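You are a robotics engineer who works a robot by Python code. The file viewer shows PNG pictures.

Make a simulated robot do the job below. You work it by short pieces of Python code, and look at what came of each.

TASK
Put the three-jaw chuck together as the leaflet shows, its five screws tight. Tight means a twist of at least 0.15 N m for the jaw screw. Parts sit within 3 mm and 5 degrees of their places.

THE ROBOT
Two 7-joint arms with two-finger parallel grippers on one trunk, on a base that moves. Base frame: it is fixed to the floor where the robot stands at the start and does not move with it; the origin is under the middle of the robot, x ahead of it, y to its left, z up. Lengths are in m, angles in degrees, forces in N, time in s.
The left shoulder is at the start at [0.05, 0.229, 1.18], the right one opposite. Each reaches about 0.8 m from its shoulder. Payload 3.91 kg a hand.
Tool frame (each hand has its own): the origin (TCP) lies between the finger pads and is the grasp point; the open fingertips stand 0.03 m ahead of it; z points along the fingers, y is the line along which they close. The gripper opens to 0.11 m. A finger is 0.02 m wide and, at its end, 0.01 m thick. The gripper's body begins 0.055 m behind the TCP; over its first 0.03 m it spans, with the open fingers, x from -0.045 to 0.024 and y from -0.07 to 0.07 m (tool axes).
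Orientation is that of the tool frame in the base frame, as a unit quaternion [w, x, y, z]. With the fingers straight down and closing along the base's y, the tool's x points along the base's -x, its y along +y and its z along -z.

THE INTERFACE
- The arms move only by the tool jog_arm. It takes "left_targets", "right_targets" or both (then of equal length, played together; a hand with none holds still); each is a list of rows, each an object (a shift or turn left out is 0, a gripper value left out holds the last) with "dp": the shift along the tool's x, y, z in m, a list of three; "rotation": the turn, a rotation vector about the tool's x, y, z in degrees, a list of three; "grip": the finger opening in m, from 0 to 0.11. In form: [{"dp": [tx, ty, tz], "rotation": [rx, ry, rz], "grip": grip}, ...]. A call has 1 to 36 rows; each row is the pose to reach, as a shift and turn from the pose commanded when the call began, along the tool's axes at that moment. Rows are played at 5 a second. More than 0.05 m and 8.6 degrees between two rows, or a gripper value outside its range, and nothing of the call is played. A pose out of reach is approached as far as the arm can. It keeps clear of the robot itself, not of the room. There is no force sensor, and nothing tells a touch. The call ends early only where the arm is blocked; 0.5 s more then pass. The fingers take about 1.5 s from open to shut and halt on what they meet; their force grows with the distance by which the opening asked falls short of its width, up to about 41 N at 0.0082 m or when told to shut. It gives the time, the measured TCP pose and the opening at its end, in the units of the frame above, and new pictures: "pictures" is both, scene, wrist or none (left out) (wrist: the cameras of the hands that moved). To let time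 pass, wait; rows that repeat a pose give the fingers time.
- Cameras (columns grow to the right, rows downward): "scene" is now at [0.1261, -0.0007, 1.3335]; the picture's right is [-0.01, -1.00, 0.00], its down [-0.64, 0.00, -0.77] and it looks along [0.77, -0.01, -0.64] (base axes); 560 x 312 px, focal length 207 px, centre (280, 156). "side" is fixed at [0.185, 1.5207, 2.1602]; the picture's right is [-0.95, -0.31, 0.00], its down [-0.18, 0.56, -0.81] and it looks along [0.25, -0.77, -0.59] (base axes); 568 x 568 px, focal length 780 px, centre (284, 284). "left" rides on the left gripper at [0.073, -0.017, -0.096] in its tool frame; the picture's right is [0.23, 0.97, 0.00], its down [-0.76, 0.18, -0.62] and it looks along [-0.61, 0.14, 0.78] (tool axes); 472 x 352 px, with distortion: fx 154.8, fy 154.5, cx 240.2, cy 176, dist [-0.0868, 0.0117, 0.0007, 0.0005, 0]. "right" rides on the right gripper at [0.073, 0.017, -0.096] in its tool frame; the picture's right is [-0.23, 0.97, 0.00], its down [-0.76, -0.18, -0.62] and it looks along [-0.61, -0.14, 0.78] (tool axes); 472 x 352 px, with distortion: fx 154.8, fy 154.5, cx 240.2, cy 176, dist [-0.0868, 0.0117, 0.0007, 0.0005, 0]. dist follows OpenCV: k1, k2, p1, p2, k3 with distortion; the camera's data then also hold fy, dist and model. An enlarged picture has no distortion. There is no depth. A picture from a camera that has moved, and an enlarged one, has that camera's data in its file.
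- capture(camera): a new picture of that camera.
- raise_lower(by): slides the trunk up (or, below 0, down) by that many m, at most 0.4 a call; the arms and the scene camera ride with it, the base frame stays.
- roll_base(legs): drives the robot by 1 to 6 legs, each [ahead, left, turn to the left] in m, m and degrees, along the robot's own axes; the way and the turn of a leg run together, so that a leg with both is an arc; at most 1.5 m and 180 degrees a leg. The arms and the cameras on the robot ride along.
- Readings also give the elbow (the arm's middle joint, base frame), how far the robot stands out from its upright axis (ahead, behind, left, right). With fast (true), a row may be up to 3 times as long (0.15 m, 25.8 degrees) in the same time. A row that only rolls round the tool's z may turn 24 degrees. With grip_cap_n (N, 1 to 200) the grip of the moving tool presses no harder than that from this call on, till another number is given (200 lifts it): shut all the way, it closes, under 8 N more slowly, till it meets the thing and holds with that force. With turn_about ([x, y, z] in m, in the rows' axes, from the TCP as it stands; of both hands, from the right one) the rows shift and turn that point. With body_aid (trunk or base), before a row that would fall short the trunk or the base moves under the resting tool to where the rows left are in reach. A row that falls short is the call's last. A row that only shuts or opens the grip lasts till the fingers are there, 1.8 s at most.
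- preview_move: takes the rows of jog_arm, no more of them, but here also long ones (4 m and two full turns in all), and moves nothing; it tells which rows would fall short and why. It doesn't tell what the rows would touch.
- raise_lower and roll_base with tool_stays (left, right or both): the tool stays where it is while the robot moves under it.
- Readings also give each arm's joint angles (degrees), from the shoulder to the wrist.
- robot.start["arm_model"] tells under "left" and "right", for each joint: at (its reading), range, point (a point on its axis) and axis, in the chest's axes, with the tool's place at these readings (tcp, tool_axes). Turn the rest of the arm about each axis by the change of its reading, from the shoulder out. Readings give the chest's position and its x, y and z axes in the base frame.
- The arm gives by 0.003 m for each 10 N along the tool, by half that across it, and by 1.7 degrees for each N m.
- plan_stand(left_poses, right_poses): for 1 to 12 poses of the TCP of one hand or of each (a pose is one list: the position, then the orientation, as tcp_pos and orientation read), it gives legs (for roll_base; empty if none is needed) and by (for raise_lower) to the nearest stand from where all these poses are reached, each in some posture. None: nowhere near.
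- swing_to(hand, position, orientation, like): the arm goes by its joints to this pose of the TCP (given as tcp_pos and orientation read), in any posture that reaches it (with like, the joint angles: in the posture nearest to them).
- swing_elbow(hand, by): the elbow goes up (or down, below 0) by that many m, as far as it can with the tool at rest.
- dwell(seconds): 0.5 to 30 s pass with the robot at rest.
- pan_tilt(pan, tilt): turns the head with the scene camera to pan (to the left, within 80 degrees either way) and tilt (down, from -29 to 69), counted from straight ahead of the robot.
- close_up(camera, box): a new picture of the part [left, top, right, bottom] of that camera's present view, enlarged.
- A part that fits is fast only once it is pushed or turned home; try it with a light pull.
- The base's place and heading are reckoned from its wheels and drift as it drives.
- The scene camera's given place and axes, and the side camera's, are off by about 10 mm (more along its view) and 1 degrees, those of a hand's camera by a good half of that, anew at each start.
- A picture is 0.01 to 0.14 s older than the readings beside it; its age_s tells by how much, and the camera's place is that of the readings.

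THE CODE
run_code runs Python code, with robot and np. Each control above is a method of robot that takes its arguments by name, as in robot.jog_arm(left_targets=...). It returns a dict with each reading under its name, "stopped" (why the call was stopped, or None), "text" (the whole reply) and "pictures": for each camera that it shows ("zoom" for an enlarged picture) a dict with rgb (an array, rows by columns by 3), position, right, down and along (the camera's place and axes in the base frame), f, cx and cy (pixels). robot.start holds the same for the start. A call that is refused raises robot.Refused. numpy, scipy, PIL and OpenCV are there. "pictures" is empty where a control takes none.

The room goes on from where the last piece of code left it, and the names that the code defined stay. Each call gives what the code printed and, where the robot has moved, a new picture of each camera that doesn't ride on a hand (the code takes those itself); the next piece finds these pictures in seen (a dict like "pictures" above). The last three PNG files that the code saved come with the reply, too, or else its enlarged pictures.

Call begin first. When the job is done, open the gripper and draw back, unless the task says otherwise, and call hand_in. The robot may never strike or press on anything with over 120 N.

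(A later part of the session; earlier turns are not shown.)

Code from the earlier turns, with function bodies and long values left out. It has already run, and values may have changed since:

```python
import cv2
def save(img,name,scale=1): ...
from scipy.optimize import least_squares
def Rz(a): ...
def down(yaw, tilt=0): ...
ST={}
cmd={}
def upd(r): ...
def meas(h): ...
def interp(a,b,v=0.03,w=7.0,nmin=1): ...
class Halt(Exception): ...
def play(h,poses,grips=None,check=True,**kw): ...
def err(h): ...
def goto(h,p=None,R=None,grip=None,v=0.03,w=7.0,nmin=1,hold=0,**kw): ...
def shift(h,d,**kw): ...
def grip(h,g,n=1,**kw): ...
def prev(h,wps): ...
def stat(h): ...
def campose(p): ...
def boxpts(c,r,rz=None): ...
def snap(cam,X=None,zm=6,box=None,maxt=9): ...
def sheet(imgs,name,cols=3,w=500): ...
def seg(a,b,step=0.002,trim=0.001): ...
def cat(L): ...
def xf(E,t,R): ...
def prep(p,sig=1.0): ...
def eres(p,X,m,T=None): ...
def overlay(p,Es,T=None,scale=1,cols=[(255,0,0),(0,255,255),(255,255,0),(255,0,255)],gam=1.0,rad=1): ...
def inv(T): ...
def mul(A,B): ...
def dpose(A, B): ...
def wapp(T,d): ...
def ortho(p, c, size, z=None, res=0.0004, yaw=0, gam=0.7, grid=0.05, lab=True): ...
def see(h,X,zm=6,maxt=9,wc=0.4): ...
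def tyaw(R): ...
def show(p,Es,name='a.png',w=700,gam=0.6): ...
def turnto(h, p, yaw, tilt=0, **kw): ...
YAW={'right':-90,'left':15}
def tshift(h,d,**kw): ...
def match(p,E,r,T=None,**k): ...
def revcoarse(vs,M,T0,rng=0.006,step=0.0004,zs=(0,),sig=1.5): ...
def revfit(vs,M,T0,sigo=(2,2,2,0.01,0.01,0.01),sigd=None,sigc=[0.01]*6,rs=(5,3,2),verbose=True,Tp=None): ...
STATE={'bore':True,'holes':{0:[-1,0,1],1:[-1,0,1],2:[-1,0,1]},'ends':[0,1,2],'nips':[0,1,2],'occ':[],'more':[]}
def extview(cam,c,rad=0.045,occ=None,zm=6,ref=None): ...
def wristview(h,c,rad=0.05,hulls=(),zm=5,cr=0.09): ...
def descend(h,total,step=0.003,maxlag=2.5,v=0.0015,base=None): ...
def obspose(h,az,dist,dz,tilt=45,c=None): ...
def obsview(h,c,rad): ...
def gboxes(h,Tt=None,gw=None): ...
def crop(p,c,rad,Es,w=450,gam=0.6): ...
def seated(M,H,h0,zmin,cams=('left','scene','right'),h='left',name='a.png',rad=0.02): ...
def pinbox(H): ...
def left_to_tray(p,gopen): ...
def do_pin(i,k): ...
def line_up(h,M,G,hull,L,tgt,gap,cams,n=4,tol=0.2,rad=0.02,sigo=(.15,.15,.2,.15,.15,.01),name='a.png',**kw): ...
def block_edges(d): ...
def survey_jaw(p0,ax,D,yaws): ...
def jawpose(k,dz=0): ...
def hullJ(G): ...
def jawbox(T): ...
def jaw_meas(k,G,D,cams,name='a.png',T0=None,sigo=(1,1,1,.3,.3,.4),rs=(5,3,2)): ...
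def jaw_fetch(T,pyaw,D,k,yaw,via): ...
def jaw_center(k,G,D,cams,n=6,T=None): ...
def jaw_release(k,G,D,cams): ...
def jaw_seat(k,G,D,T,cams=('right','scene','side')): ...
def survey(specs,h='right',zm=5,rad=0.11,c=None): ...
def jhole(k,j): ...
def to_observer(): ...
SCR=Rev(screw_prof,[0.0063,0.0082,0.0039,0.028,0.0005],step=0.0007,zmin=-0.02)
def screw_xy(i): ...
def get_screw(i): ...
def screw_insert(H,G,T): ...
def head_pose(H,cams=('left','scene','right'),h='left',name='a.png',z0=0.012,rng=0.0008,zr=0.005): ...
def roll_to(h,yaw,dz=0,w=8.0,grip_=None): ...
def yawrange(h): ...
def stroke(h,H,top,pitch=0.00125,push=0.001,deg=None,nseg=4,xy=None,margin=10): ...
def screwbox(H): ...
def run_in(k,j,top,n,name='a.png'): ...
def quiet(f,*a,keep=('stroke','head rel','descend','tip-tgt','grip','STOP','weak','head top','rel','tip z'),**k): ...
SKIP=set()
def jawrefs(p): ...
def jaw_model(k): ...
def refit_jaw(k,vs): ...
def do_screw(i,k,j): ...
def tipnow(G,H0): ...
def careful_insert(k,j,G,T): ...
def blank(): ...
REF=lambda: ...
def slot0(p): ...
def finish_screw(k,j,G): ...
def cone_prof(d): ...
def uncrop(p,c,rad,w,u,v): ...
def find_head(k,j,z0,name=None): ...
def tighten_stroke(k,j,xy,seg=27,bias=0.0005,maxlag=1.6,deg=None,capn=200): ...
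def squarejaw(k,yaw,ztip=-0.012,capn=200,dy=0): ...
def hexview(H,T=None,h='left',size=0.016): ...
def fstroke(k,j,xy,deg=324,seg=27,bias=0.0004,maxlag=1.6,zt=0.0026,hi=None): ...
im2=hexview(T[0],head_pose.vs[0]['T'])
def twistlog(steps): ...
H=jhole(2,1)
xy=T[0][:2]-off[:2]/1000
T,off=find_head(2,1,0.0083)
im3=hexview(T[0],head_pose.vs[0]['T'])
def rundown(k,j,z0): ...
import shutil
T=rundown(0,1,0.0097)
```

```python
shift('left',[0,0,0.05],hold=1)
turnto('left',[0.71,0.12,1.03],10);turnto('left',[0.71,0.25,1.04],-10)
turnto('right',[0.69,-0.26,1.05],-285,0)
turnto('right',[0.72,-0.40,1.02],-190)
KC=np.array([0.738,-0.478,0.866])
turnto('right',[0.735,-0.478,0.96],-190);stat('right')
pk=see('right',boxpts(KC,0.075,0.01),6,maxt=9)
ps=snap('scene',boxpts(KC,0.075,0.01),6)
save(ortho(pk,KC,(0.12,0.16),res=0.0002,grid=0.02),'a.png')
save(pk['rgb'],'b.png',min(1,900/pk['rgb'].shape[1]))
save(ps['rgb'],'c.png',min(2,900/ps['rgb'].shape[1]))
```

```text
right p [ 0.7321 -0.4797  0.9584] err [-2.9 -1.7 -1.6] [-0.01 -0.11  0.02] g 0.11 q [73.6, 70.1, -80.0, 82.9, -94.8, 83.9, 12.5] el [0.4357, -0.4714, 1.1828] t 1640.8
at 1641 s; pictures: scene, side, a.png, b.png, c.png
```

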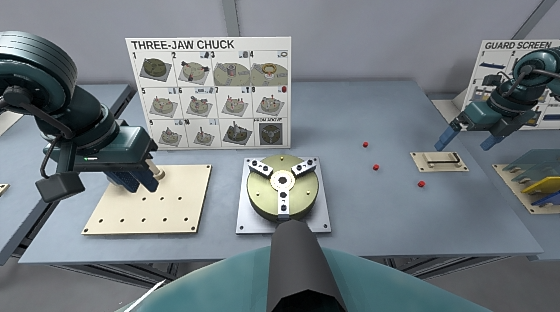

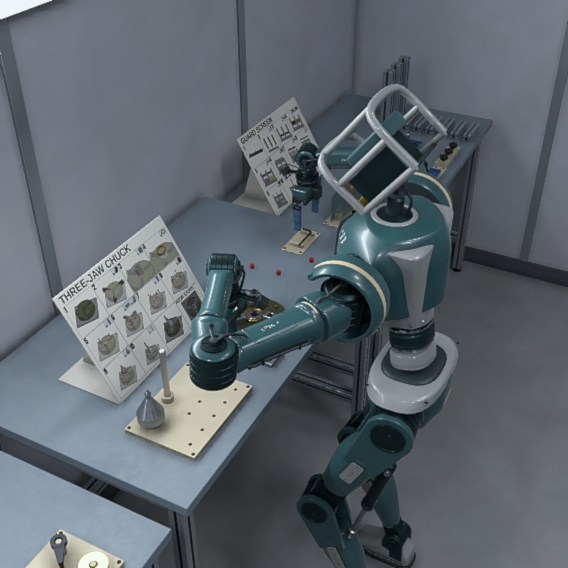

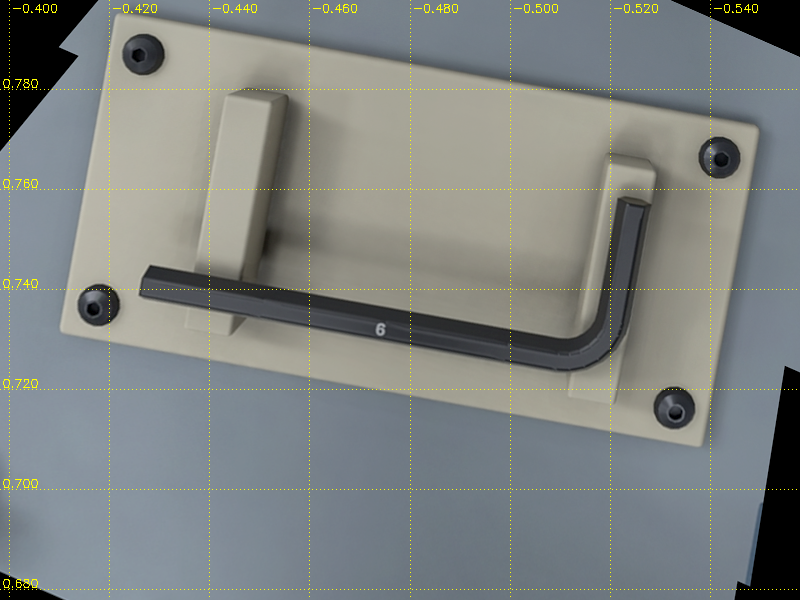

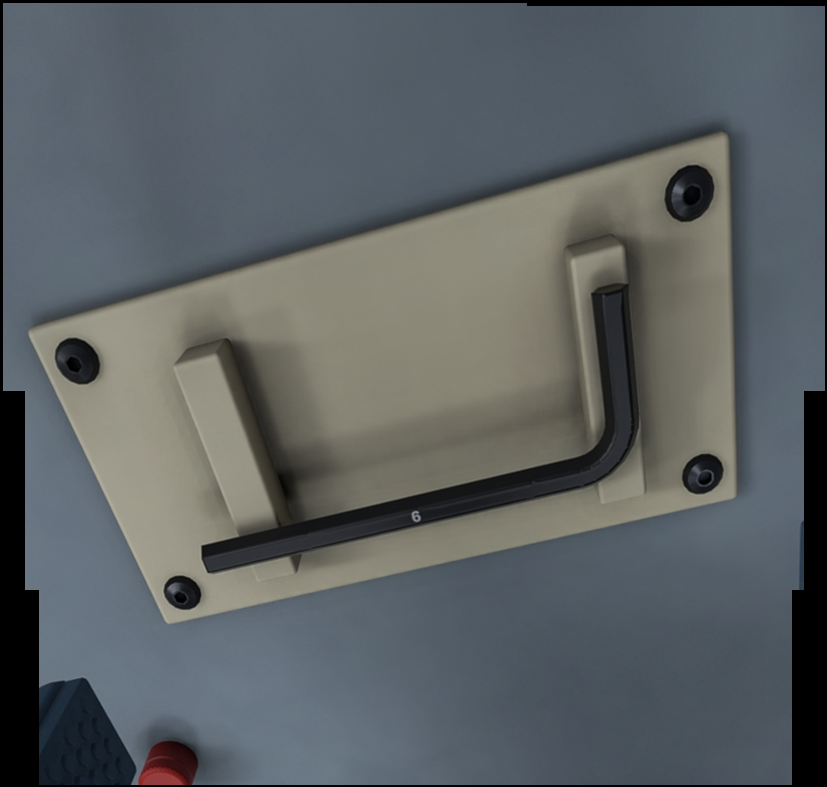

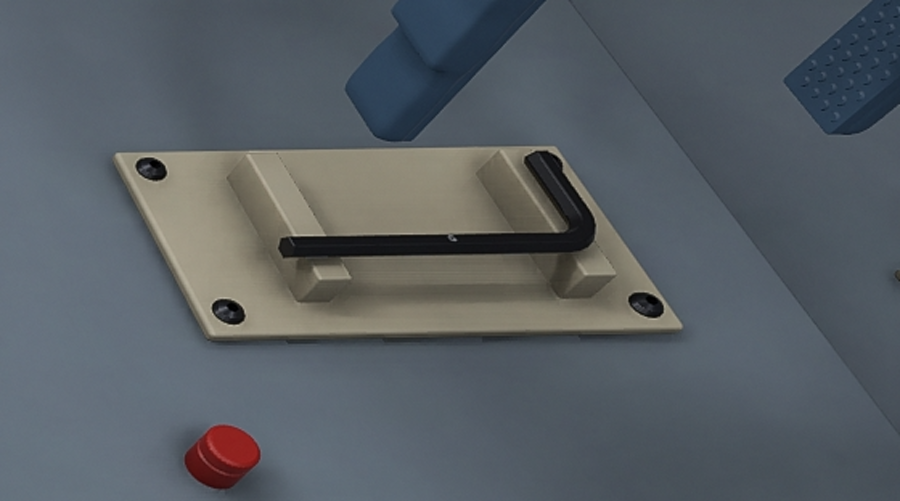

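```python
def prism_sil(a,b,e1,e2,r,o,ends=(False,True),step=0.002):
    # hexagonal prism a->b, corners at 0,60.. from e1 to e2; o camera in the same frame
    ang=np.radians(np.arange(6)*60);C=r*(np.cos(ang)[:,None]*e1+np.sin(ang)[:,None]*e2);N=(C+np.roll(C,-1,0))/2
    ax=(b-a)/np.linalg.norm(b-a);fr=[(o-(a+b)/2-N[i])@N[i]>0 for i in range(6)];L=[]
    for i in range(6):
        if fr[i]!=fr[i-1]: L.append(seg(a+C[i],b+C[i],step,0.0008))
    for e,P_,n_ in((ends[0],a,-ax),(ends[1],b,ax)):
        if e:
            fe=(o-P_)@n_>0
            for i in range(6):
                if fr[i]!=fe: L.append(seg(P_+C[i],P_+C[(i+1)%6],3,0.0007))
    return L
KD=np.array([0.093,0.033,0.00346])
ex,ey,ez=np.eye(3)
def key_local(T,o,d):
    ol=(o-T[0])@T[1]
    return cat(prism_sil(-0.012*ez,-d[0]*ez,ex,ey,d[2],ol)+prism_sil(0.012*ex,d[1]*ex,ez,ey,d[2],ol,step=0.0012))
def keyE(T,v,d=None): return xf(key_local(T,campose(v)[0],KD if d is None else d),*T)
def keyfit(vs,T0,sigo=(3,3,3,2,2,2),sigd=None,rs=(10,6,3,2),sigc=[.01]*6):
    N=len(vs);T_=[campose(v) for v in vs];sg=np.r_[sigo,np.ones(3)*(1e-3 if sigd is None else np.array(sigd)),np.tile(sigc,N)];free=sg>0.011
    def full(y):
        z=np.zeros(len(sg));z[free]=y*sg[free];return z
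    def parts(y):
        x=full(y);return wapp(T0,x[:6]),KD+x[6:9]/1000,[wapp(T_[i],x[9+6*i:15+6*i]) for i in range(N)]
    y=np.zeros(free.sum())
    for r in rs:
        T,d,Cs=parts(y);Es=[key_local(T,C[0],d) for C in Cs];ms=[match(v,xf(E,*T),r,C) for v,E,C in zip(vs,Es,Cs)]
        def scl(X,d1):
            X=X.copy();lg=X[:,2]<-0.0115
            X[lg,2]=-0.012+(X[lg,2]+0.012)*(d1[0]-0.012)/(d[0]-0.012);X[lg,:2]*=d1[2]/d[2]
            X[~lg,0]=0.012+(X[~lg,0]-0.012)*(d1[1]-0.012)/(d[1]-0.012);X[~lg,1:]*=d1[2]/d[2];return X
        def res(y):
            T1,d1,C1=parts(y);return [eres(v,scl(E[0],d1)@T1[1].T+T1[0],m,C) for v,E,m,C in zip(vs,Es,ms,C1)]
        def f(y):
            e=np.concatenate(res(y));s=max(0.4,r/4);return np.r_[np.sign(e)*np.sqrt(np.log1p((e/s)**2)),y]
        y=least_squares(f,y,max_nfev=20).x
    es=res(y);T,d1,Cs=parts(y);keyfit.d=d1;keyfit.good=[int((abs(e)<0.8).sum()) for e in es]
    print('  key good',['%d/%d'%((abs(e)<0.8).sum(),len(E[0])) for e,E in zip(es,Es)],'d',np.round(full(y)[:6],2),np.round(d1*1000,2));return T
turnto('right',[0.735,-0.478,0.96],-280,grip=0.04)
pk2=see('right',boxpts(KC,0.07,0.01),6,maxt=9)
turnto('right',[0.735,-0.478,0.96],-100)
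pk3=see('right',boxpts(KC,0.07,0.01),6,maxt=9);stat('right')
sheet([ortho(p,KC,(0.08,0.13),res=0.0002,grid=0.02) for p in(pk2,pk3)],'a.png',1,650)
```

```text
right p [ 0.7345 -0.4797  0.9591] err [-0.5 -1.7 -0.9] [-0.1  -0.24  0.02] g 0.0408 q [78.3, 70.5, -85.0, 83.1, -93.2, 83.3, -77.4] el [0.4331, -0.4724, 1.1844] t 1649.1
at 1649 s; pictures: scene, side, a.png
```

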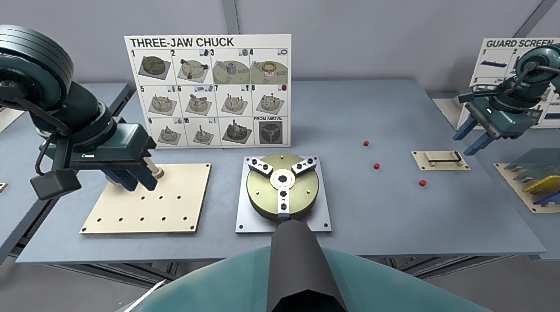

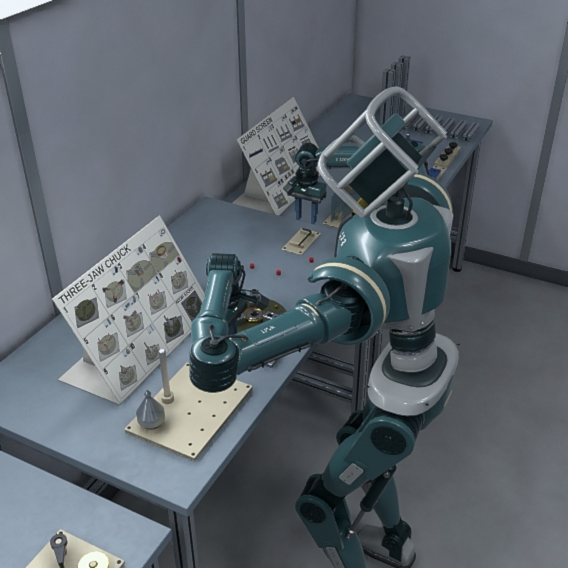

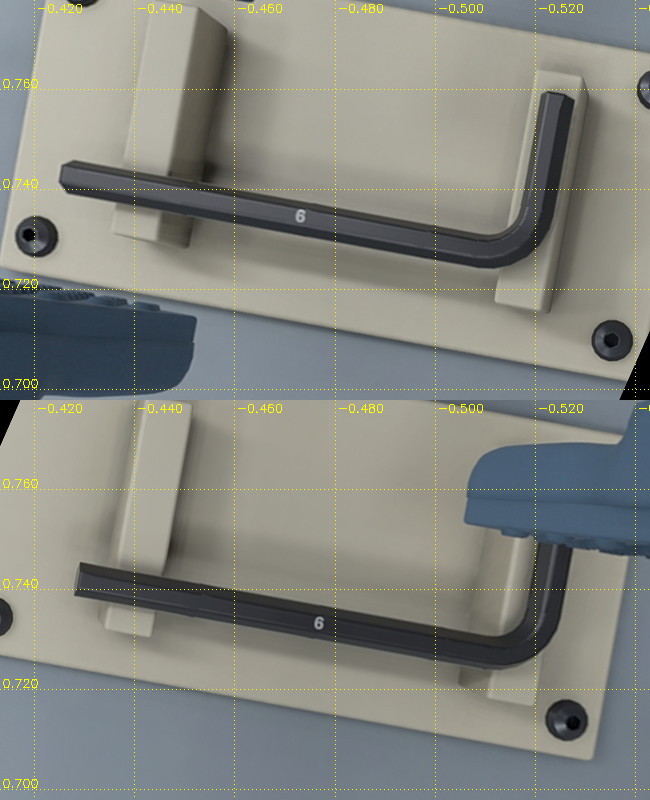

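```python
s_=Rz(-10.1)@ex;KR=np.stack([s_,ez,np.cross(s_,ez)],1)
T0=(np.array([0.7255,-0.5192,0.868]),KR);vs=[pk,pk2,pk3]
for v in vs: prep(v)
TK0=keyfit(vs,T0,sigo=(3,3,3,0.3,0.3,2),sigd=(2,2,0.1),rs=(12,8,4,2.5),sigc=(.4,.4,.4,.08,.08,.08));KD=keyfit.d.copy();print(TK0,KD)
sheet([crop(v,KC,0.065,[keyE(TK0,v)],450) for v in vs],'a.png',3,450)
# previews
def steps(P0,P1,v=0.04,w=8): return interp(P0,P1,v,w,1)
P1=(np.array([0.70,-0.40,1.08]),down(-190));P2=(np.array([0.66,-0.30,1.10]),down(-280));P3=(np.array([0.64,-0.15,1.08]),down(-280,45));P4=(np.array([0.62,-0.05,1.08]),down(-280,90))
print(prev('right',[P1,P2,P3,P4]))
print(prev('left',[(np.array([0.66,0.15,1.14]),down(60)),(np.array([0.62,0.0,1.18]),down(170)),(np.array([0.62,-0.05,1.14]),down(170))]))
```

```text
key good ['132/132', '130/132', '104/132'] d [ 0.41  0.19 -0.5   0.18 -0.27 -0.12] [92.24 32.76  3.33]
(array([ 0.7259, -0.519 ,  0.8675]), array([[ 0.9841, -0.0047, -0.1775],
       [-0.1775, -0.0032, -0.9841],
       [ 0.0041,  1.    , -0.004 ]])) [0.0922 0.0328 0.0033]
every row is in reach
left hand would fall short: row 2, 3 (row 2: joint 6, 7 at its end (1 is at the shoulder); short by 0.048 m and 76.0 degrees; another posture of the arm reaches the last pose; with body_aid the robot looks for a place from which the rows are in reach)
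at 1649 s; pictures: scene, side, a.png
```

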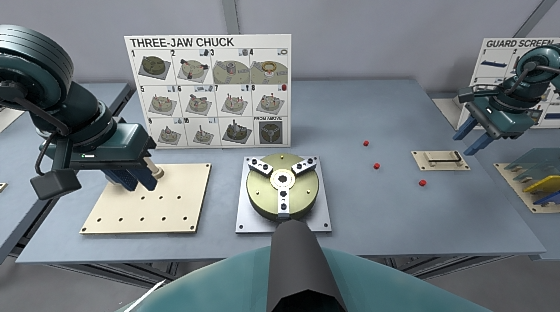

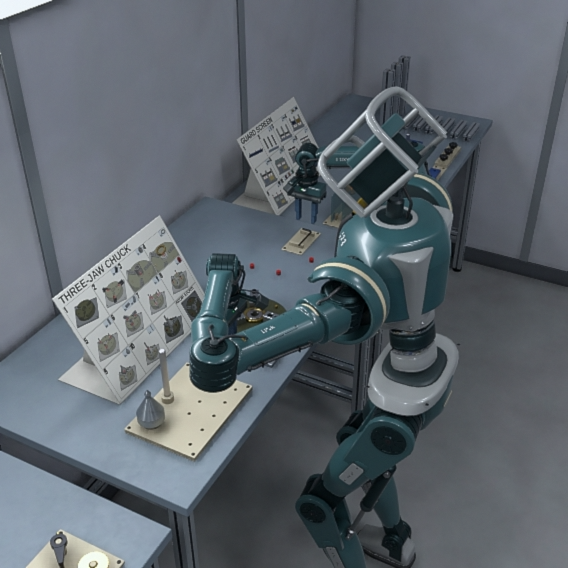

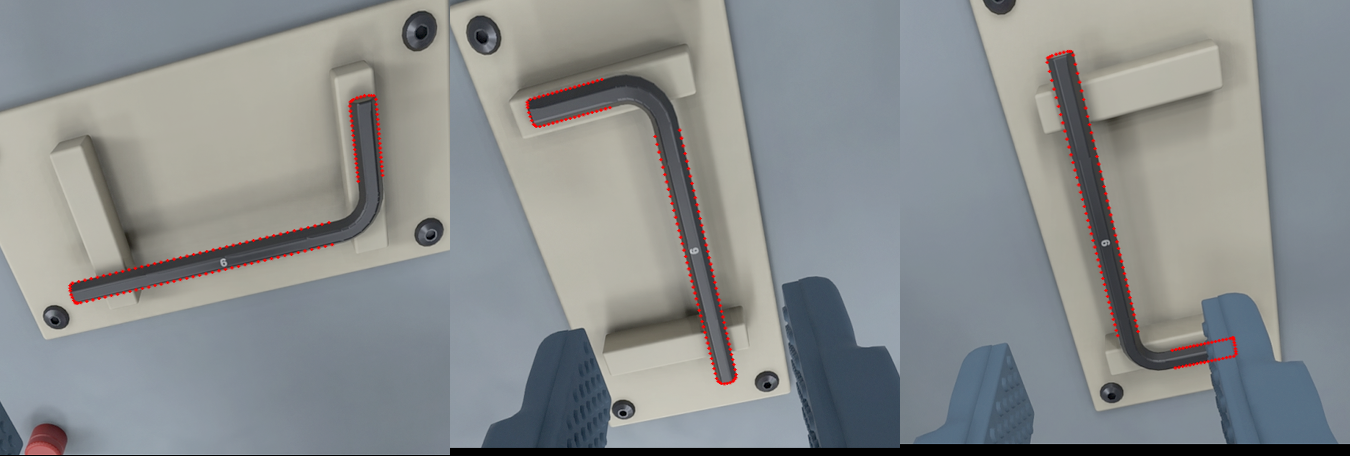

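```python
GKR=(np.array([-0.057,0,0.022]),np.array([[0,0,-1],[1,0,0],[0,-1,0]],float))   # key in right tool
GKL=(np.array([0.006,0,0.008]),np.array([[-1,0,0],[0,1,0],[0,0,-1]],float))
print(np.linalg.det(GKR[1]),np.linalg.det(GKL[1]))
PK=mul(TK0,inv(GKR));print(PK,tyaw(PK[1]))
for c,tl in(([0.70,-0.17,1.0],45),([0.68,-0.15,1.0],55),([0.70,-0.15,1.0],60)):
    HR=(np.array(c),down(-280,tl));HL=mul(mul(HR,GKR),inv(GKL));pre=(HL[0]-HL[1][:,2]*0.06,HL[1])
    print(c,tl,HL[0],HL[1][:,2])
    print(prev('right',[(np.array([0.72,-0.40,1.02]),down(-190)),(np.array([0.70,-0.28,1.03]),down(-280)),HR]))
    print(prev('left',[(np.array([0.71,0.12,1.04]),down(60)),(np.array([0.71,0.04,1.04]),down(170)),pre,HL]))
```

```text
1.0 1.0
(array([ 0.7359, -0.463 ,  0.8897]), array([[ 0.1775,  0.9841,  0.0047],
       [ 0.9841, -0.1775,  0.0032],
       [ 0.004 ,  0.0041, -1.    ]])) -100.22453111613324
[0.7, -0.17, 1.0] 45 [ 0.7048 -0.1084  1.0304] [-0.1228 -0.6964 -0.7071]
every row is in reach
left hand would fall short: row 2, 3, 4 (row 2: joint 7 at its end (1 is at the shoulder); short by 0.031 m and 98.0 degrees; another posture of the arm reaches the last pose; with body_aid the robot looks for a place from which the rows are in reach)
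[0.68, -0.15, 1.0] 55 [ 0.6837 -0.0945  1.0406] [-0.0996 -0.5649 -0.8192]
every row is in reach
left hand would fall short: row 2, 3, 4 (row 2: joint 7 at its end (1 is at the shoulder); short by 0.031 m and 98.0 degrees; another posture of the arm reaches the last pose; with body_aid the robot looks for a place from which the rows are in reach)
[0.7, -0.15, 1.0] 60 [ 0.703  -0.0982  1.0453] [-0.0868 -0.4924 -0.866 ]
every row is in reach
left hand would fall short: row 2, 3, 4 (row 2: joint 7 at its end (1 is at the shoulder); short by 0.031 m and 98.0 degrees; another posture of the arm reaches the last pose; with body_aid the robot looks for a place from which the rows are in reach)
at 1649 s; pictures: scene, side
```

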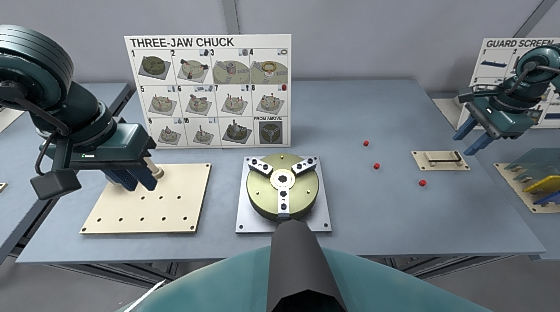

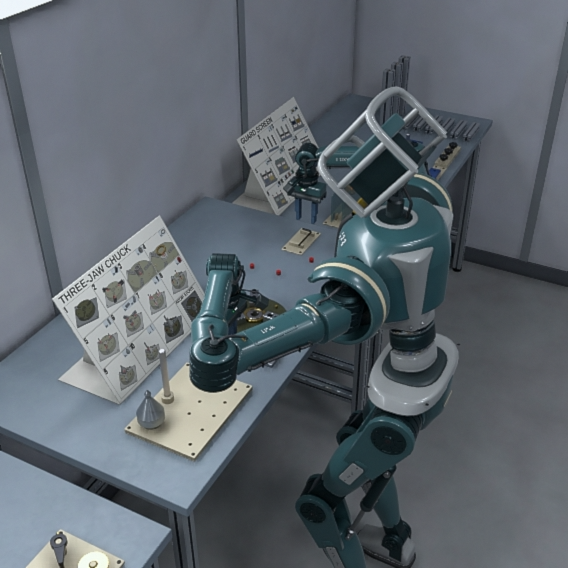

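```python
turnto('left',[0.71,0.12,1.04],20);turnto('left',[0.71,0.08,1.04],120,grip=0.03)
for c,tl in(([0.70,-0.17,1.0],45),([0.68,-0.15,1.0],55),([0.70,-0.15,1.0],60)):
    HR=(np.array(c),down(-280,tl));HL=mul(mul(HR,GKR),inv(GKL));pre=(HL[0]-HL[1][:,2]*0.06,HL[1])
    print(c,tl,prev('left',[(np.array([0.71,0.04,1.04]),down(170)),pre,HL]))
stat('left');blank()
```

```text
[0.7, -0.17, 1.0] 45 every row is in reach
[0.68, -0.15, 1.0] 55 every row is in reach
[0.7, -0.15, 1.0] 60 every row is in reach
left p [0.7098 0.0803 1.039 ] err [-0.2  0.3 -1. ] [ 0.17  0.3  -0.  ] g 0.0296 q [97.9, 32.1, -95.8, 121.6, -84.9, 85.3, 38.9] el [0.7389, 0.3751, 1.2476] t 1654.0
at 1654 s; pictures: scene, side, z.png
```

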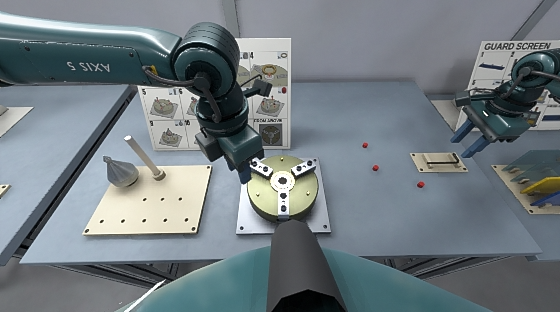

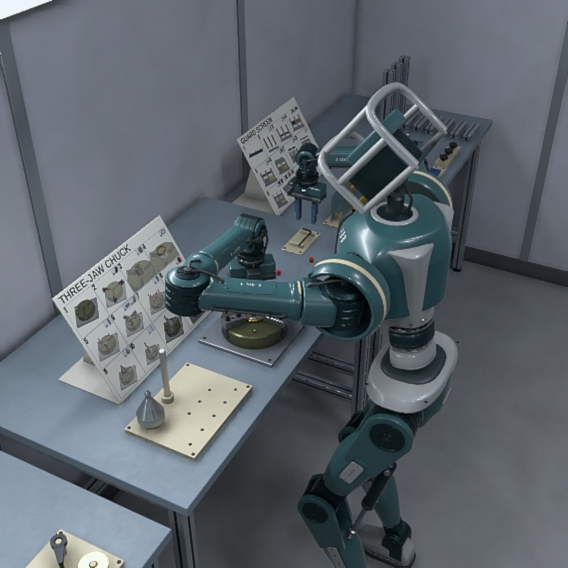

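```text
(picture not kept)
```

```python
print([j['range'] for j in robot.start['arm_model']['left']['joints']] if 'joints' in robot.start['arm_model']['left'] else robot.start['arm_model']['left'].keys())
yk=-100.22;pkp=PK[0].copy()
turnto('right',pkp+[0,0,0.04],yk,grip=0.024);turnto('right',pkp+[0,0,0.016],yk,v=0.008)
p=see('right',boxpts(KC,0.06,0.01),6,maxt=9);prep(p)
T=keyfit([p],TK0,sigo=(2,2,.01,.01,.01,1),rs=(8,4,2.5));g=mul(inv(p['tool']),T);print(np.round(g[0]*1000,2),np.round(dpose(GKR,g),2))
tshift('right',[0,g[0][1]+0.057*g[1][1,2]*-1,0],hold=1)
descend('right',0.016,0.004,2.0);stat('right')
PKcmd=cmd['right']
print(grip('right',0.0,3,grip_cap_n=20));stat('right')
shift('right',[0,0,0.01],v=0.003,hold=1);shift('right',[0,0,0.04],v=0.01,hold=1);stat('right')
p=see('right',boxpts(KC+[0,0,0.05],0.06,0.01),6,maxt=9);prep(p)
T=mul(p['tool'],GKR)
save(overlay(p,[keyE(T,p)],scale=700/p['rgb'].shape[1],gam=0.6),'a.png')
ps=snap('scene',boxpts(KC+[0,0,0.05],0.07,0.02),6);show(ps,[keyE(T,ps)],'b.png',700)
```

```text
dict_keys(['at', 'range', 'point', 'axis', 'slides', 'tcp', 'tool_axes'])
  key good ['86/132'] d [ 0.07 -1.25  0.    0.    0.   -0.02] [92.24 32.76  3.33]
[-57.39   1.24  37.51] [-0.39  1.24 15.51 -0.11  0.23  0.09]
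descend 16.0 lags [0.9, 0.6, -0.8, -0.2]
right p [ 0.7359 -0.4635  0.8893] err [-1.33 -0.28 -0.42] [-0.01 -0.16  0.15] g 0.0247 q [67.5, 66.6, -84.1, 80.6, -96.5, 73.7, -75.4] el [0.449, -0.4674, 1.1669] t 1660.7
0.0057
right p [ 0.736  -0.4635  0.8893] err [-1.23 -0.28 -0.42] [-0.01 -0.16 -0.33] g 0.0057 q [67.4, 66.6, -84.1, 80.6, -96.6, 73.7, -75.0] el [0.449, -0.4674, 1.1669] t 1662.3
right p [ 0.7366 -0.4643  0.9379] err [-0.63 -1.08 -1.82] [-0.03 -0.32 -0.24] g 0.0057 q [71.8, 69.0, -81.5, 84.2, -95.7, 80.6, -74.3] el [0.4374, -0.4699, 1.1778] t 1664.7
at 1665 s; pictures: scene, side, a.png, b.png
```

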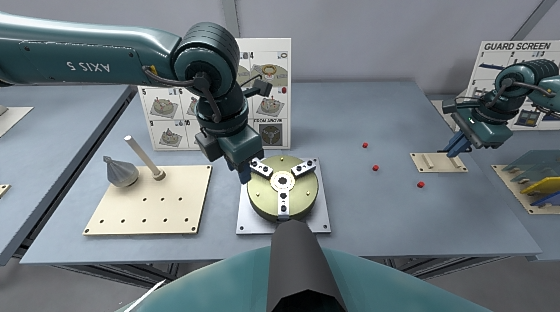

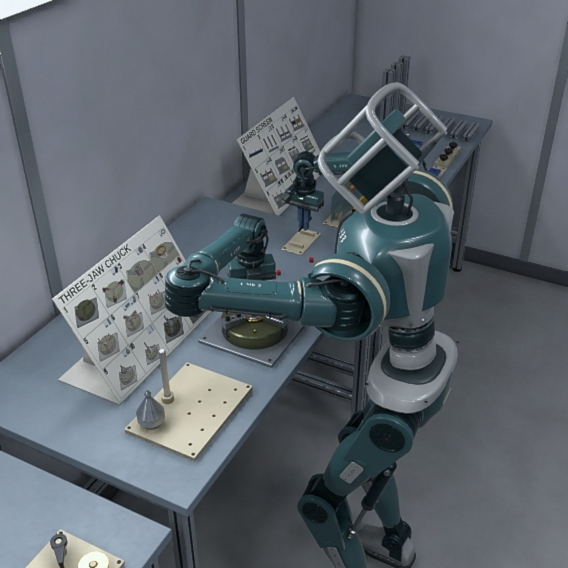

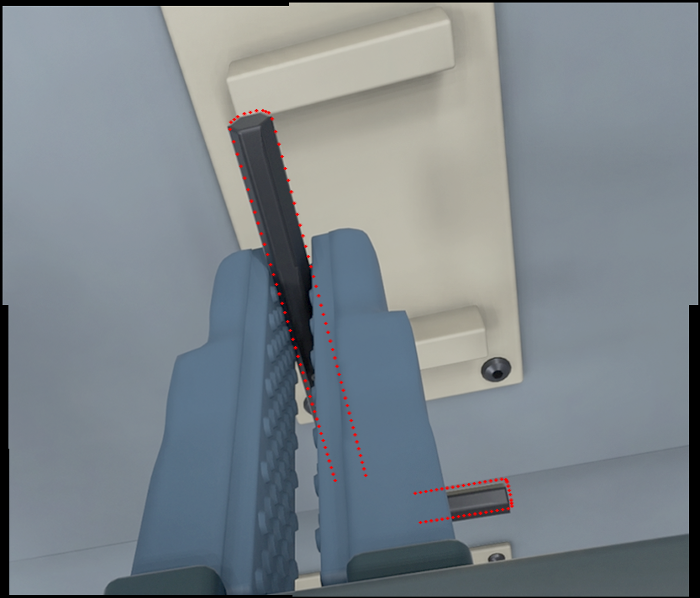

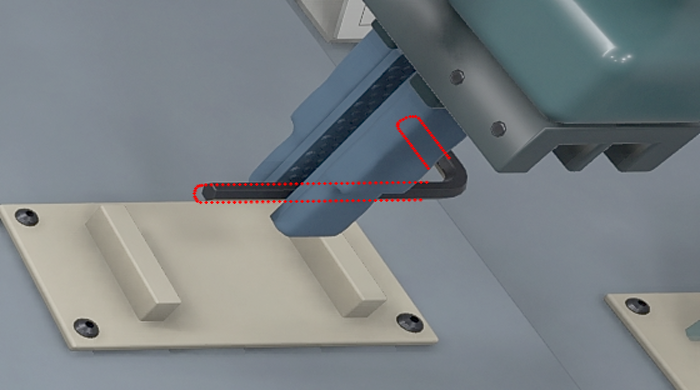

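```python
print(robot.start['arm_model']['left']['range'])
shift('right',[0,0,0.06],v=0.02)
turnto('right',[0.72,-0.38,1.02],-190);turnto('right',[0.70,-0.28,1.02],-280)
HRp=np.array([0.69,-0.16,1.0]);turnto('right',HRp,-280,55,v=0.02,w=5);stat('right')
HL=mul(mul(meas('right'),GKR),inv(GKL));pre=(HL[0]-HL[1][:,2]*0.05,HL[1])
turnto('left',[0.70,0.03,1.06],170,grip=0.026);goto('left',*pre,v=0.02,w=5,hold=1);stat('left')
def keyviews(T,cams=('left','right','scene')):
    X=np.vstack([boxpts(T[0]+T[1]@q,0.012,0.012) for q in([0,0,0],[0,0,-0.092],[0.033,0,0])]);vs=[]
    for c in cams:
        p=see(c,X,6,maxt=9) if c in('left','right') else snap(c,X,6)
        prep(p);p['occ']=gboxes('left')+gboxes('right');vs.append(p)
    return vs
T=mul(meas('right'),GKR);vs=keyviews(T)
sheet([overlay(v,[keyE(T,v)],scale=500/v['rgb'].shape[1],gam=0.6) for v in vs],'a.png',3,500)
```

```text
[[-66.0, 170.0], [-23.0, 147.0], [-147.0, 147.0], [2.0, 144.0], [-164.0, 164.0], [-115.0, 115.0], [-172.0, 172.0]]
right p [ 0.6897 -0.1617  1.0006] err [-0.3 -1.7  0.6] [ 0.23 -0.14 -0.49] g 0.0057 q [53.7, 72.0, -70.5, 118.4, -56.9, 48.0, 112.9] el [0.4094, -0.4711, 1.1564] t 1674.1
left p [ 0.6983 -0.0781  1.0831] err [-0.59  0.25  0.56] [-0.06  0.08  0.03] g 0.0256 q [89.5, 22.4, -85.7, 112.6, -88.7, 59.1, 89.7] el [0.7515, 0.3259, 1.2201] t 1677.9
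at 1678 s; pictures: scene, side, a.png
```

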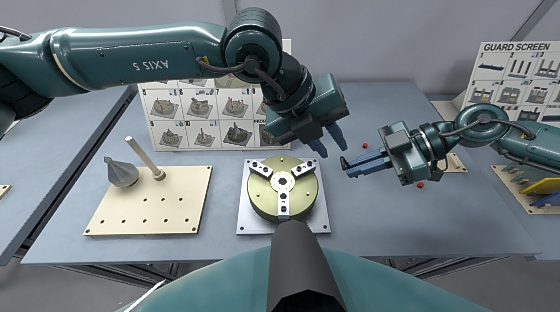

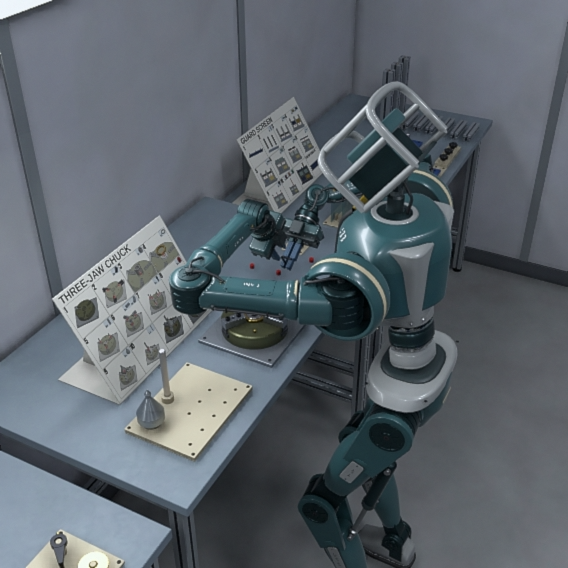

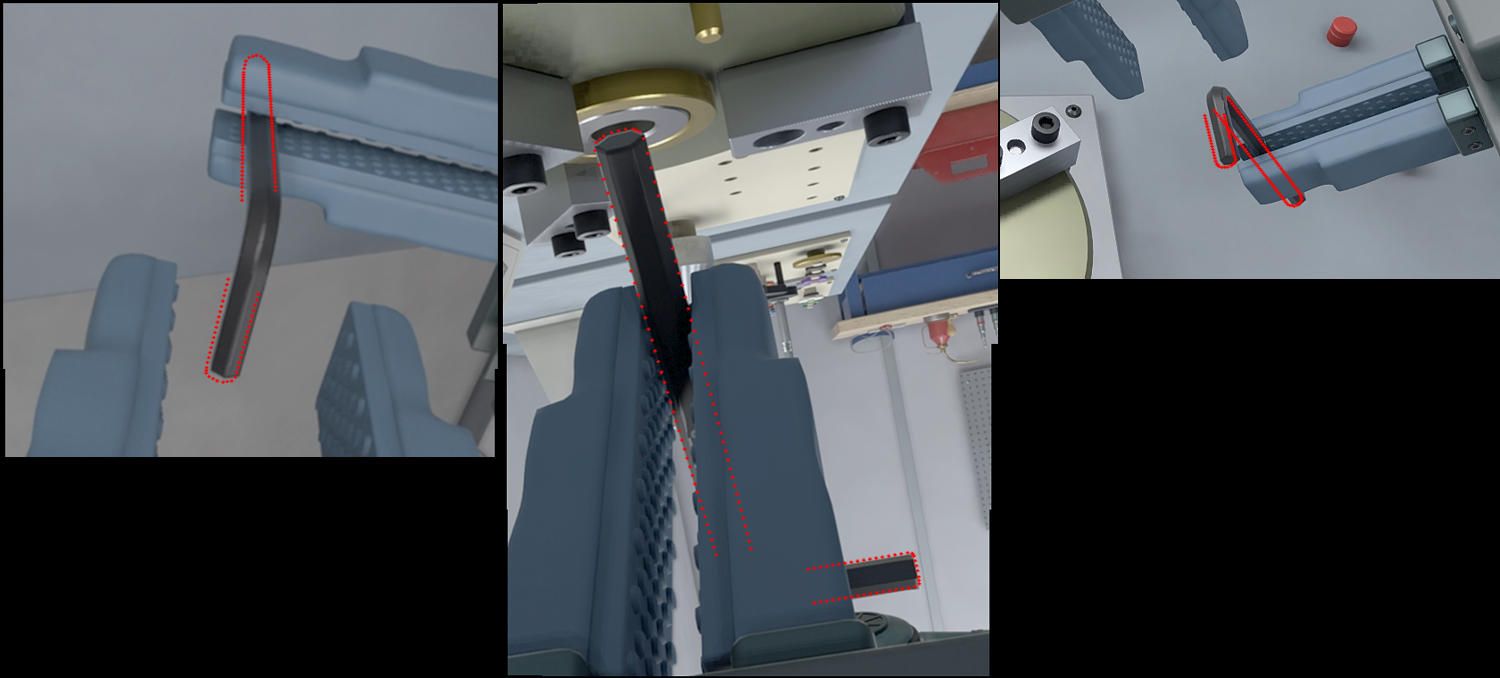

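```python
T=keyfit(vs,T,sigo=(1.5,1.5,1.5,.7,.7,.7),rs=(8,5,3,2),sigc=(.4,.4,.4,.08,.08,.08))
print('in right',np.round(dpose(GKR,mul(inv(vs[1]['tool']),T)),2));GKRm=mul(inv(vs[1]['tool']),T)
HL=mul(T,inv(GKL))
goto('left',HL[0]-HL[1][:,2]*0.025,HL[1],v=0.008,hold=1)
goto('left',*HL,v=0.005,hold=1);stat('left');stat('right')
vs=keyviews(T);T=keyfit(vs,T,sigo=(1,1,1,.5,.5,.5),rs=(5,3,2),sigc=(.4,.4,.4,.08,.08,.08));print('in left',np.round(dpose(GKL,mul(inv(vs[0]['tool']),T)),2))
sheet([overlay(v,[keyE(T,v)],scale=500/v['rgb'].shape[1],gam=0.6) for v in vs],'a.png',3,500)
```

```text
key good ['72/132', '45/132', '71/132'] d [ 0.11 -0.95  0.05  0.2   0.16 -0.24] [92.24 32.76  3.33]
in right [ 0.7  -0.61 -1.62  0.26 -0.23  0.38]
left p [ 0.6939 -0.1075  1.0393] err [ 0.16 -0.2  -2.17] [-0.2  -0.16  0.24] g 0.0256 q [85.6, 16.9, -89.6, 108.6, -95.2, 55.7, 91.5] el [0.7576, 0.297, 1.1965] t 1680.3
right p [ 0.6895 -0.1619  1.0005] err [-0.5 -1.9  0.5] [ 0.16 -0.06 -0.46] g 0.0057 q [53.7, 72.0, -70.5, 118.4, -57.0, 48.1, 113.0] el [0.4094, -0.4711, 1.1564] t 1680.3
  key good ['62/132', '45/132', '70/132'] d [ 0.29 -0.28  0.   -0.02 -0.03 -0.08] [92.24 32.76  3.33]
in left [ 0.12  0.66 -0.63  0.09 -0.2   0.12]
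at 1680 s; pictures: scene, side, a.png
```

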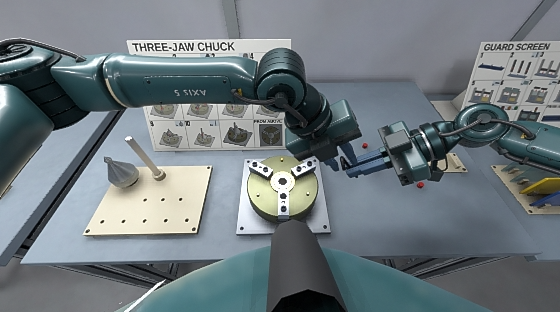

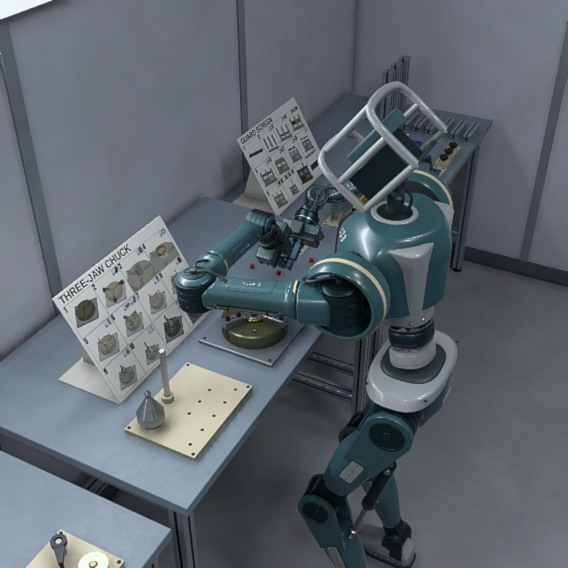

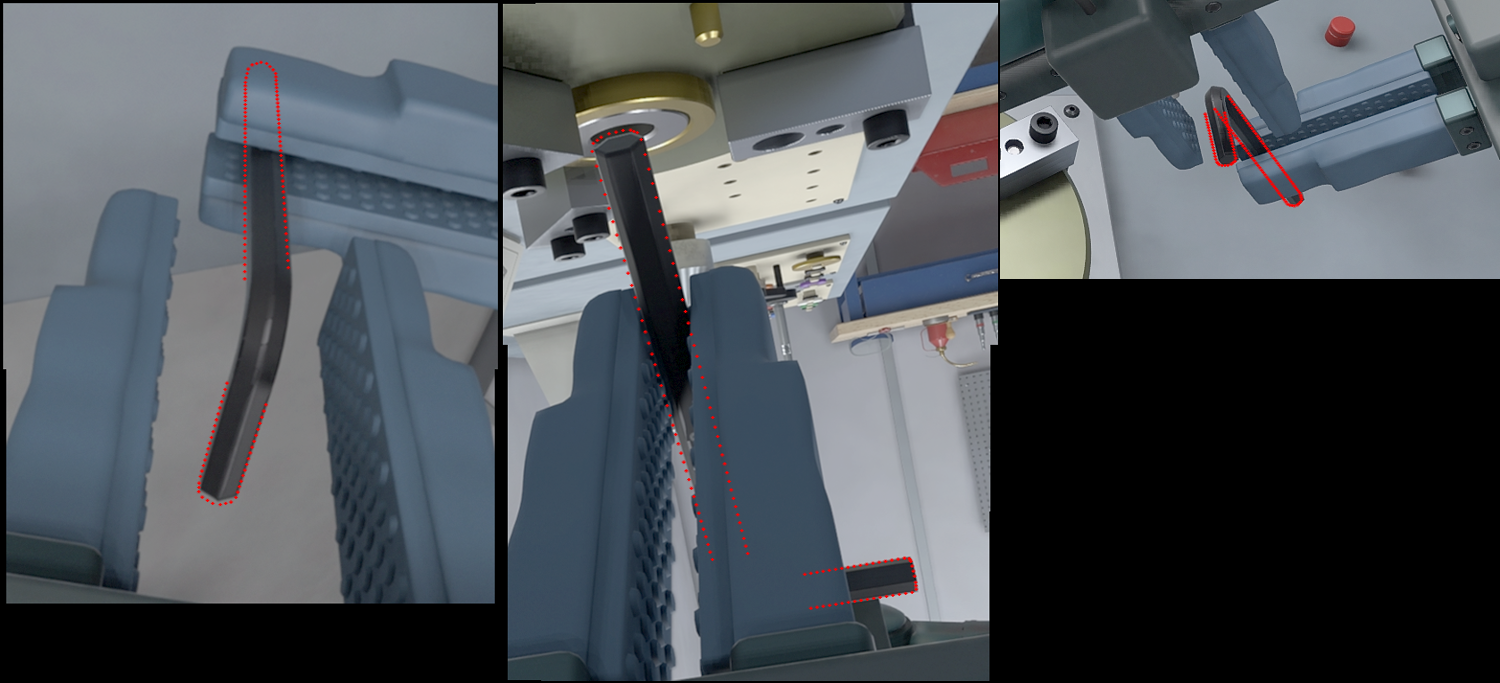

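```python
HRcmd=cmd['right'];HLcmd=cmd['left']
print('left gw',grip('left',0.0,3,grip_cap_n=200));stat('left')
if not 0.0025<ST['left_grip_width']<0.0075: raise Halt('no key')
print('right gw',grip('right',0.04,2))
tshift('right',[0,0,-0.03],v=0.008);tshift('right',[-0.02,0,-0.03],v=0.015,grip=0.09,hold=3)
T=mul(meas('left'),GKL);vs=keyviews(T);T=keyfit(vs,T,sigo=(1,1,1,1,1,1),rs=(8,5,3,2),sigc=(.4,.4,.4,.08,.08,.08));GK=mul(inv(vs[0]['tool']),T);print('in left',np.round(dpose(GKL,GK),2),'tip',np.round((GK[0]-GK[1][:,2]*KD[0])*1000,2))
sheet([overlay(v,[keyE(T,v)],scale=500/v['rgb'].shape[1],gam=0.6) for v in vs],'a.png',3,500)
```

```text
left gw 0.005
left p [ 0.694  -0.1077  1.0396] err [ 0.26 -0.4  -1.87] [-0.2  -0.12 -0.37] g 0.005 q [85.5, 16.9, -89.5, 108.4, -94.8, 55.7, 90.7] el [0.7544, 0.2972, 1.1964] t 1681.5
right gw 0.0398
  key good ['69/132', '107/132', '105/132'] d [ 0.18  1.12  1.58 -0.02  0.2   0.21] [92.24 32.76  3.33]
in left [ 0.19 -0.71 -0.88 -0.02  0.   -0.14] tip [ 6.19 -0.67 99.36]
at 1685 s; pictures: scene, side, a.png
```

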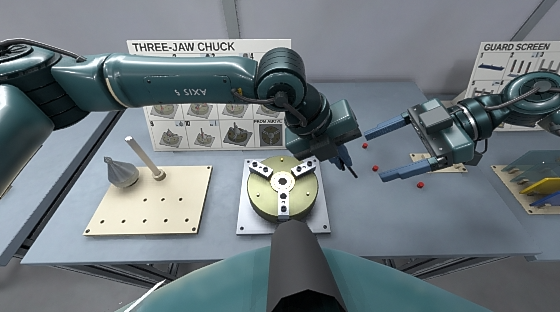

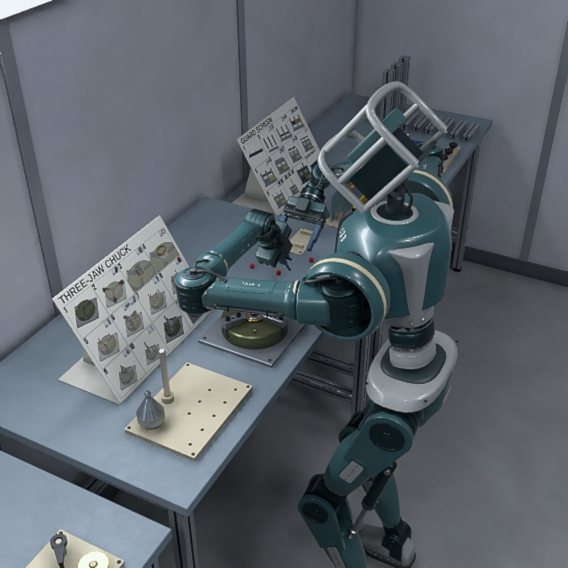

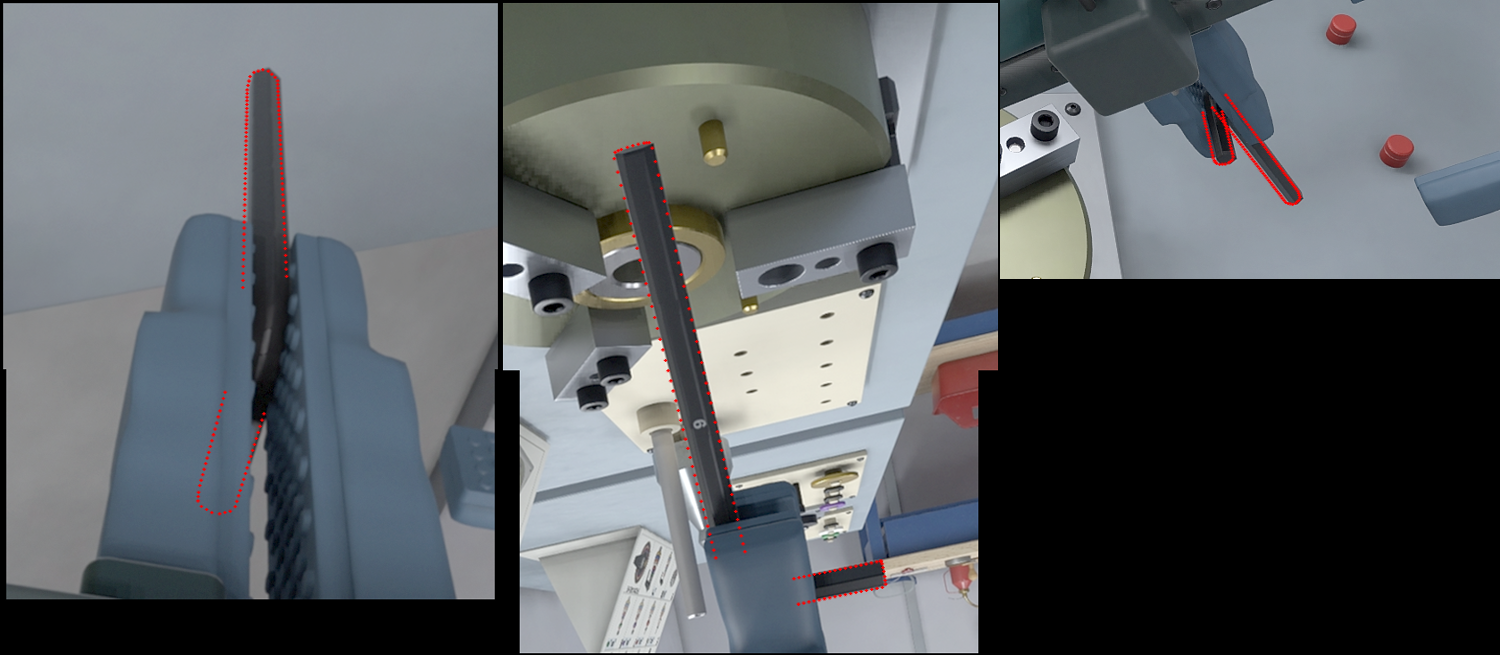

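```python
OP=obspose('right',255,0.32,0.125)
turnto('right',OP[0],-285,45,grip=0.11,v=0.02)
goto('left',np.array([0.70,-0.085,1.06]),down(170),v=0.02,w=5,hold=1);YAW['left']=170
KT=np.array([0.0062,-0.0003,0.0994])   # tip in left tool
def tipgo(P_,yaw,**kw):
    R=down(yaw);r=goto('left',np.array(P_)-R@KT,R,**kw);YAW['left']=yaw;return r
def tipcmd(): return cmd['left'][0]+cmd['left'][1]@KT
def tipturn(yaw,w=7.0,dz=0,hold=0):
    P_=tipcmd();y0=YAW['left'];n=int(max(1,np.ceil(abs(yaw-y0)/w)));ps=[]
    for i in range(1,n+1):
        R=down(y0+(yaw-y0)*i/n);ps.append((P_+[0,0,dz*i/n]-R@KT,R))
    play('left',ps+[ps[-1]]*hold,[None]*(n+hold));YAW['left']=yaw
def keyT(tool): return mul(tool,(KT-[0,0,KD[0]],GKL[1]))
def kviews(H):
    hull=np.array([[KT[0]+a,KT[1]+b,z] for a in(-.004,.004) for b in(-.004,.004) for z in(0.02,KT[2])])
    pw=wristview('left',H,0.02,hulls=[hull]);T=keyT(pw['tool']);vs=[pw]
    kb=(T,np.array([-.004,-.004,-KD[0]]),np.array([.004,.004,0]));STATE['occ'].append(kb)
    try: vs+=[obsview('right',H+[0,0,0.01],0.025),extview('scene',H+[0,0,0.01],0.025)]
    finally: STATE['occ'].pop()
    for v in vs: v['occ']=[b for b in v['occ'] if b is not kb and not any(b is o for o in STATE['occ'][5:] if np.linalg.norm(o[0][0][:2]-H[:2])<0.007)]
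    return vs,T,kb
def hexangle(v,C):
    n=400;res=0.00004;im=ortho(v,C,n*res+1e-9,res=res,grid=0,gam=0.6).astype(np.float32);g=cv2.GaussianBlur(im.mean(2),(0,0),2)
    n=im.shape[0];pix=lambda x,y:(n/2-.5-y/res,n/2-.5-x/res)
    def samp(c,r,a):
        u,w=pix(c[0]+r*np.cos(a),c[1]+r*np.sin(a));return cv2.remap(g,u.astype(np.float32)[None],w.astype(np.float32)[None],cv2.INTER_LINEAR)[0]
    a=np.radians(np.arange(0,360,5));G=np.arange(-0.0008,0.00081,0.00004)
    sc,c=max(((np.sqrt(np.clip(samp((x,y),0.00385,a)-samp((x,y),0.0035,a),0,None)).mean(),(x,y)) for x in G for y in G),key=lambda t:t[0])
    d=C-campose(v)[0];a0=np.arctan2(d[1],d[0]);a=a0+np.radians(np.arange(-90,90,1.0));cc=np.array(c)+d[:2]/abs(d[2])*-0.0003*-1*-1
    I=np.mean([samp(cc,r,a) for r in(0.0030,0.00315,0.0033)],0);w=np.hanning(len(a))**0.5
    A=np.stack([np.cos(6*a),np.sin(6*a)]+[(a-a0)**k for k in range(4)],1);x=np.linalg.lstsq(A*w[:,None],I*w,rcond=None)[0]
    ang=(np.degrees(np.arctan2(-x[1],-x[0]))/6)%60
    q=im[n//4:3*n//4,n//4:3*n//4];lo,hi=np.percentile(q,0.5),np.percentile(q,99.5);o=np.clip((cv2.GaussianBlur(im,(0,0),1.5)-lo)/(hi-lo)*230+10,0,255).astype(np.uint8)
    for k in range(6):
        t=np.radians(ang+60*k);cv2.line(o,*[tuple(int(z) for z in pix(c[0]+r*np.cos(t),c[1]+r*np.sin(t))) for r in(0.0038,0.005)],(255,0,0),1)
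    return ang,C+[c[0],c[1],0],float(np.hypot(*x[:2])),o
def survey_screw(k,j,yaw=165):
    SKIP.clear();SKIP.add(k);H=jhole(k,j);top=H+[0,0,0.0083]
    P_=tipcmd();tipgo([*P_[:2],max(P_[2],top[2]+0.015)],YAW['left'],v=0.01)
    tipgo(top+[0,0,0.015]+Rz(yaw)@[0.008,0,0],yaw,v=0.02,hold=1)
    vs,Tk,kb=kviews(top);hv=[dict(v,occ=v['occ']+[kb]) for v in vs]
    refit_jaw(k,hv);SCR.zmin=-0.0075
    T=revcoarse(hv,SCR,(jhole(k,j)+[0,0,0.0083],np.eye(3)),rng=0.002,zs=(-0.0004,0,0.0004));T,_=revfit(hv,SCR,T,sigo=(.4,.4,.5,.01,.01,.01),rs=(3,2))
    Tk2=keyfit(vs,Tk,sigo=(.7,.7,.7,.01,.01,.01),rs=(5,3,2));tip=Tk2[0]-Tk2[1][:,2]*KD[0];print('  tip in tool',np.round((tip-vs[0]['tool'][0])@vs[0]['tool'][1]*1000,2))
    ang,C,amp,o=hexangle(vs[0],T[0]);print('  head',T[0],'rel',np.round((T[0]-jhole(k,j))*1000,2),'socket-head',np.round((C-T[0])*1000,2),'hex',round(ang,1),'amp',round(amp,1))
    sheet([crop(v,top+[0,0,0.008],0.025,[SCR.E(T,v),keyE(Tk2,v)],350) for v in vs]+[o],'a.png',4,350);SCR.zmin=-9
    return T[0],ang
top,ang=survey_screw(1,1);stat('left')
```

```text
wrist ref n=281 med=0.36 [-0.96  0.82 -1.7   0.06 -0.29 -0.09]
  coarse 0.83 [-0. -0.  0.] 0
  fit n [57, 51, 53] / 60 med px [0.5, 0.34, 0.11] d [-0.11  0.02 -0.05  0.    0.    0.  ]
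  jaw 1 rel [ 0.02  0.11  0.24  0.    0.   -1.5 ]
  coarse 0.94 [ 0.  -0.4 -0.4]
  rev good/n ['50/50', '43/48', '33/48'] d [0.17 0.2  0.34 0.   0.   0.  ] 
  key good ['70/132', '37/132', '37/132'] d [ 0.3  -0.19  0.05  0.    0.    0.  ] [92.24 32.76  3.33]
  tip in tool [ 6.54 -0.2  99.35]
  head [ 0.7665 -0.0842  0.9308] rel [ 0.17 -0.2   8.24] socket-head [0.16 0.08 0.  ] hex 58.8 amp 11.0
left p [ 0.7513 -0.0788  1.0445] err [-1.35  1.87 -0.85] [ 0.08 -0.24 -0.06] g 0.005 q [97.1, 2.5, -95.4, 86.3, -82.9, 85.6, 78.1] el [0.7488, 0.2203, 1.2548] t 1689.4
at 1689 s; pictures: scene, side, a.png
```

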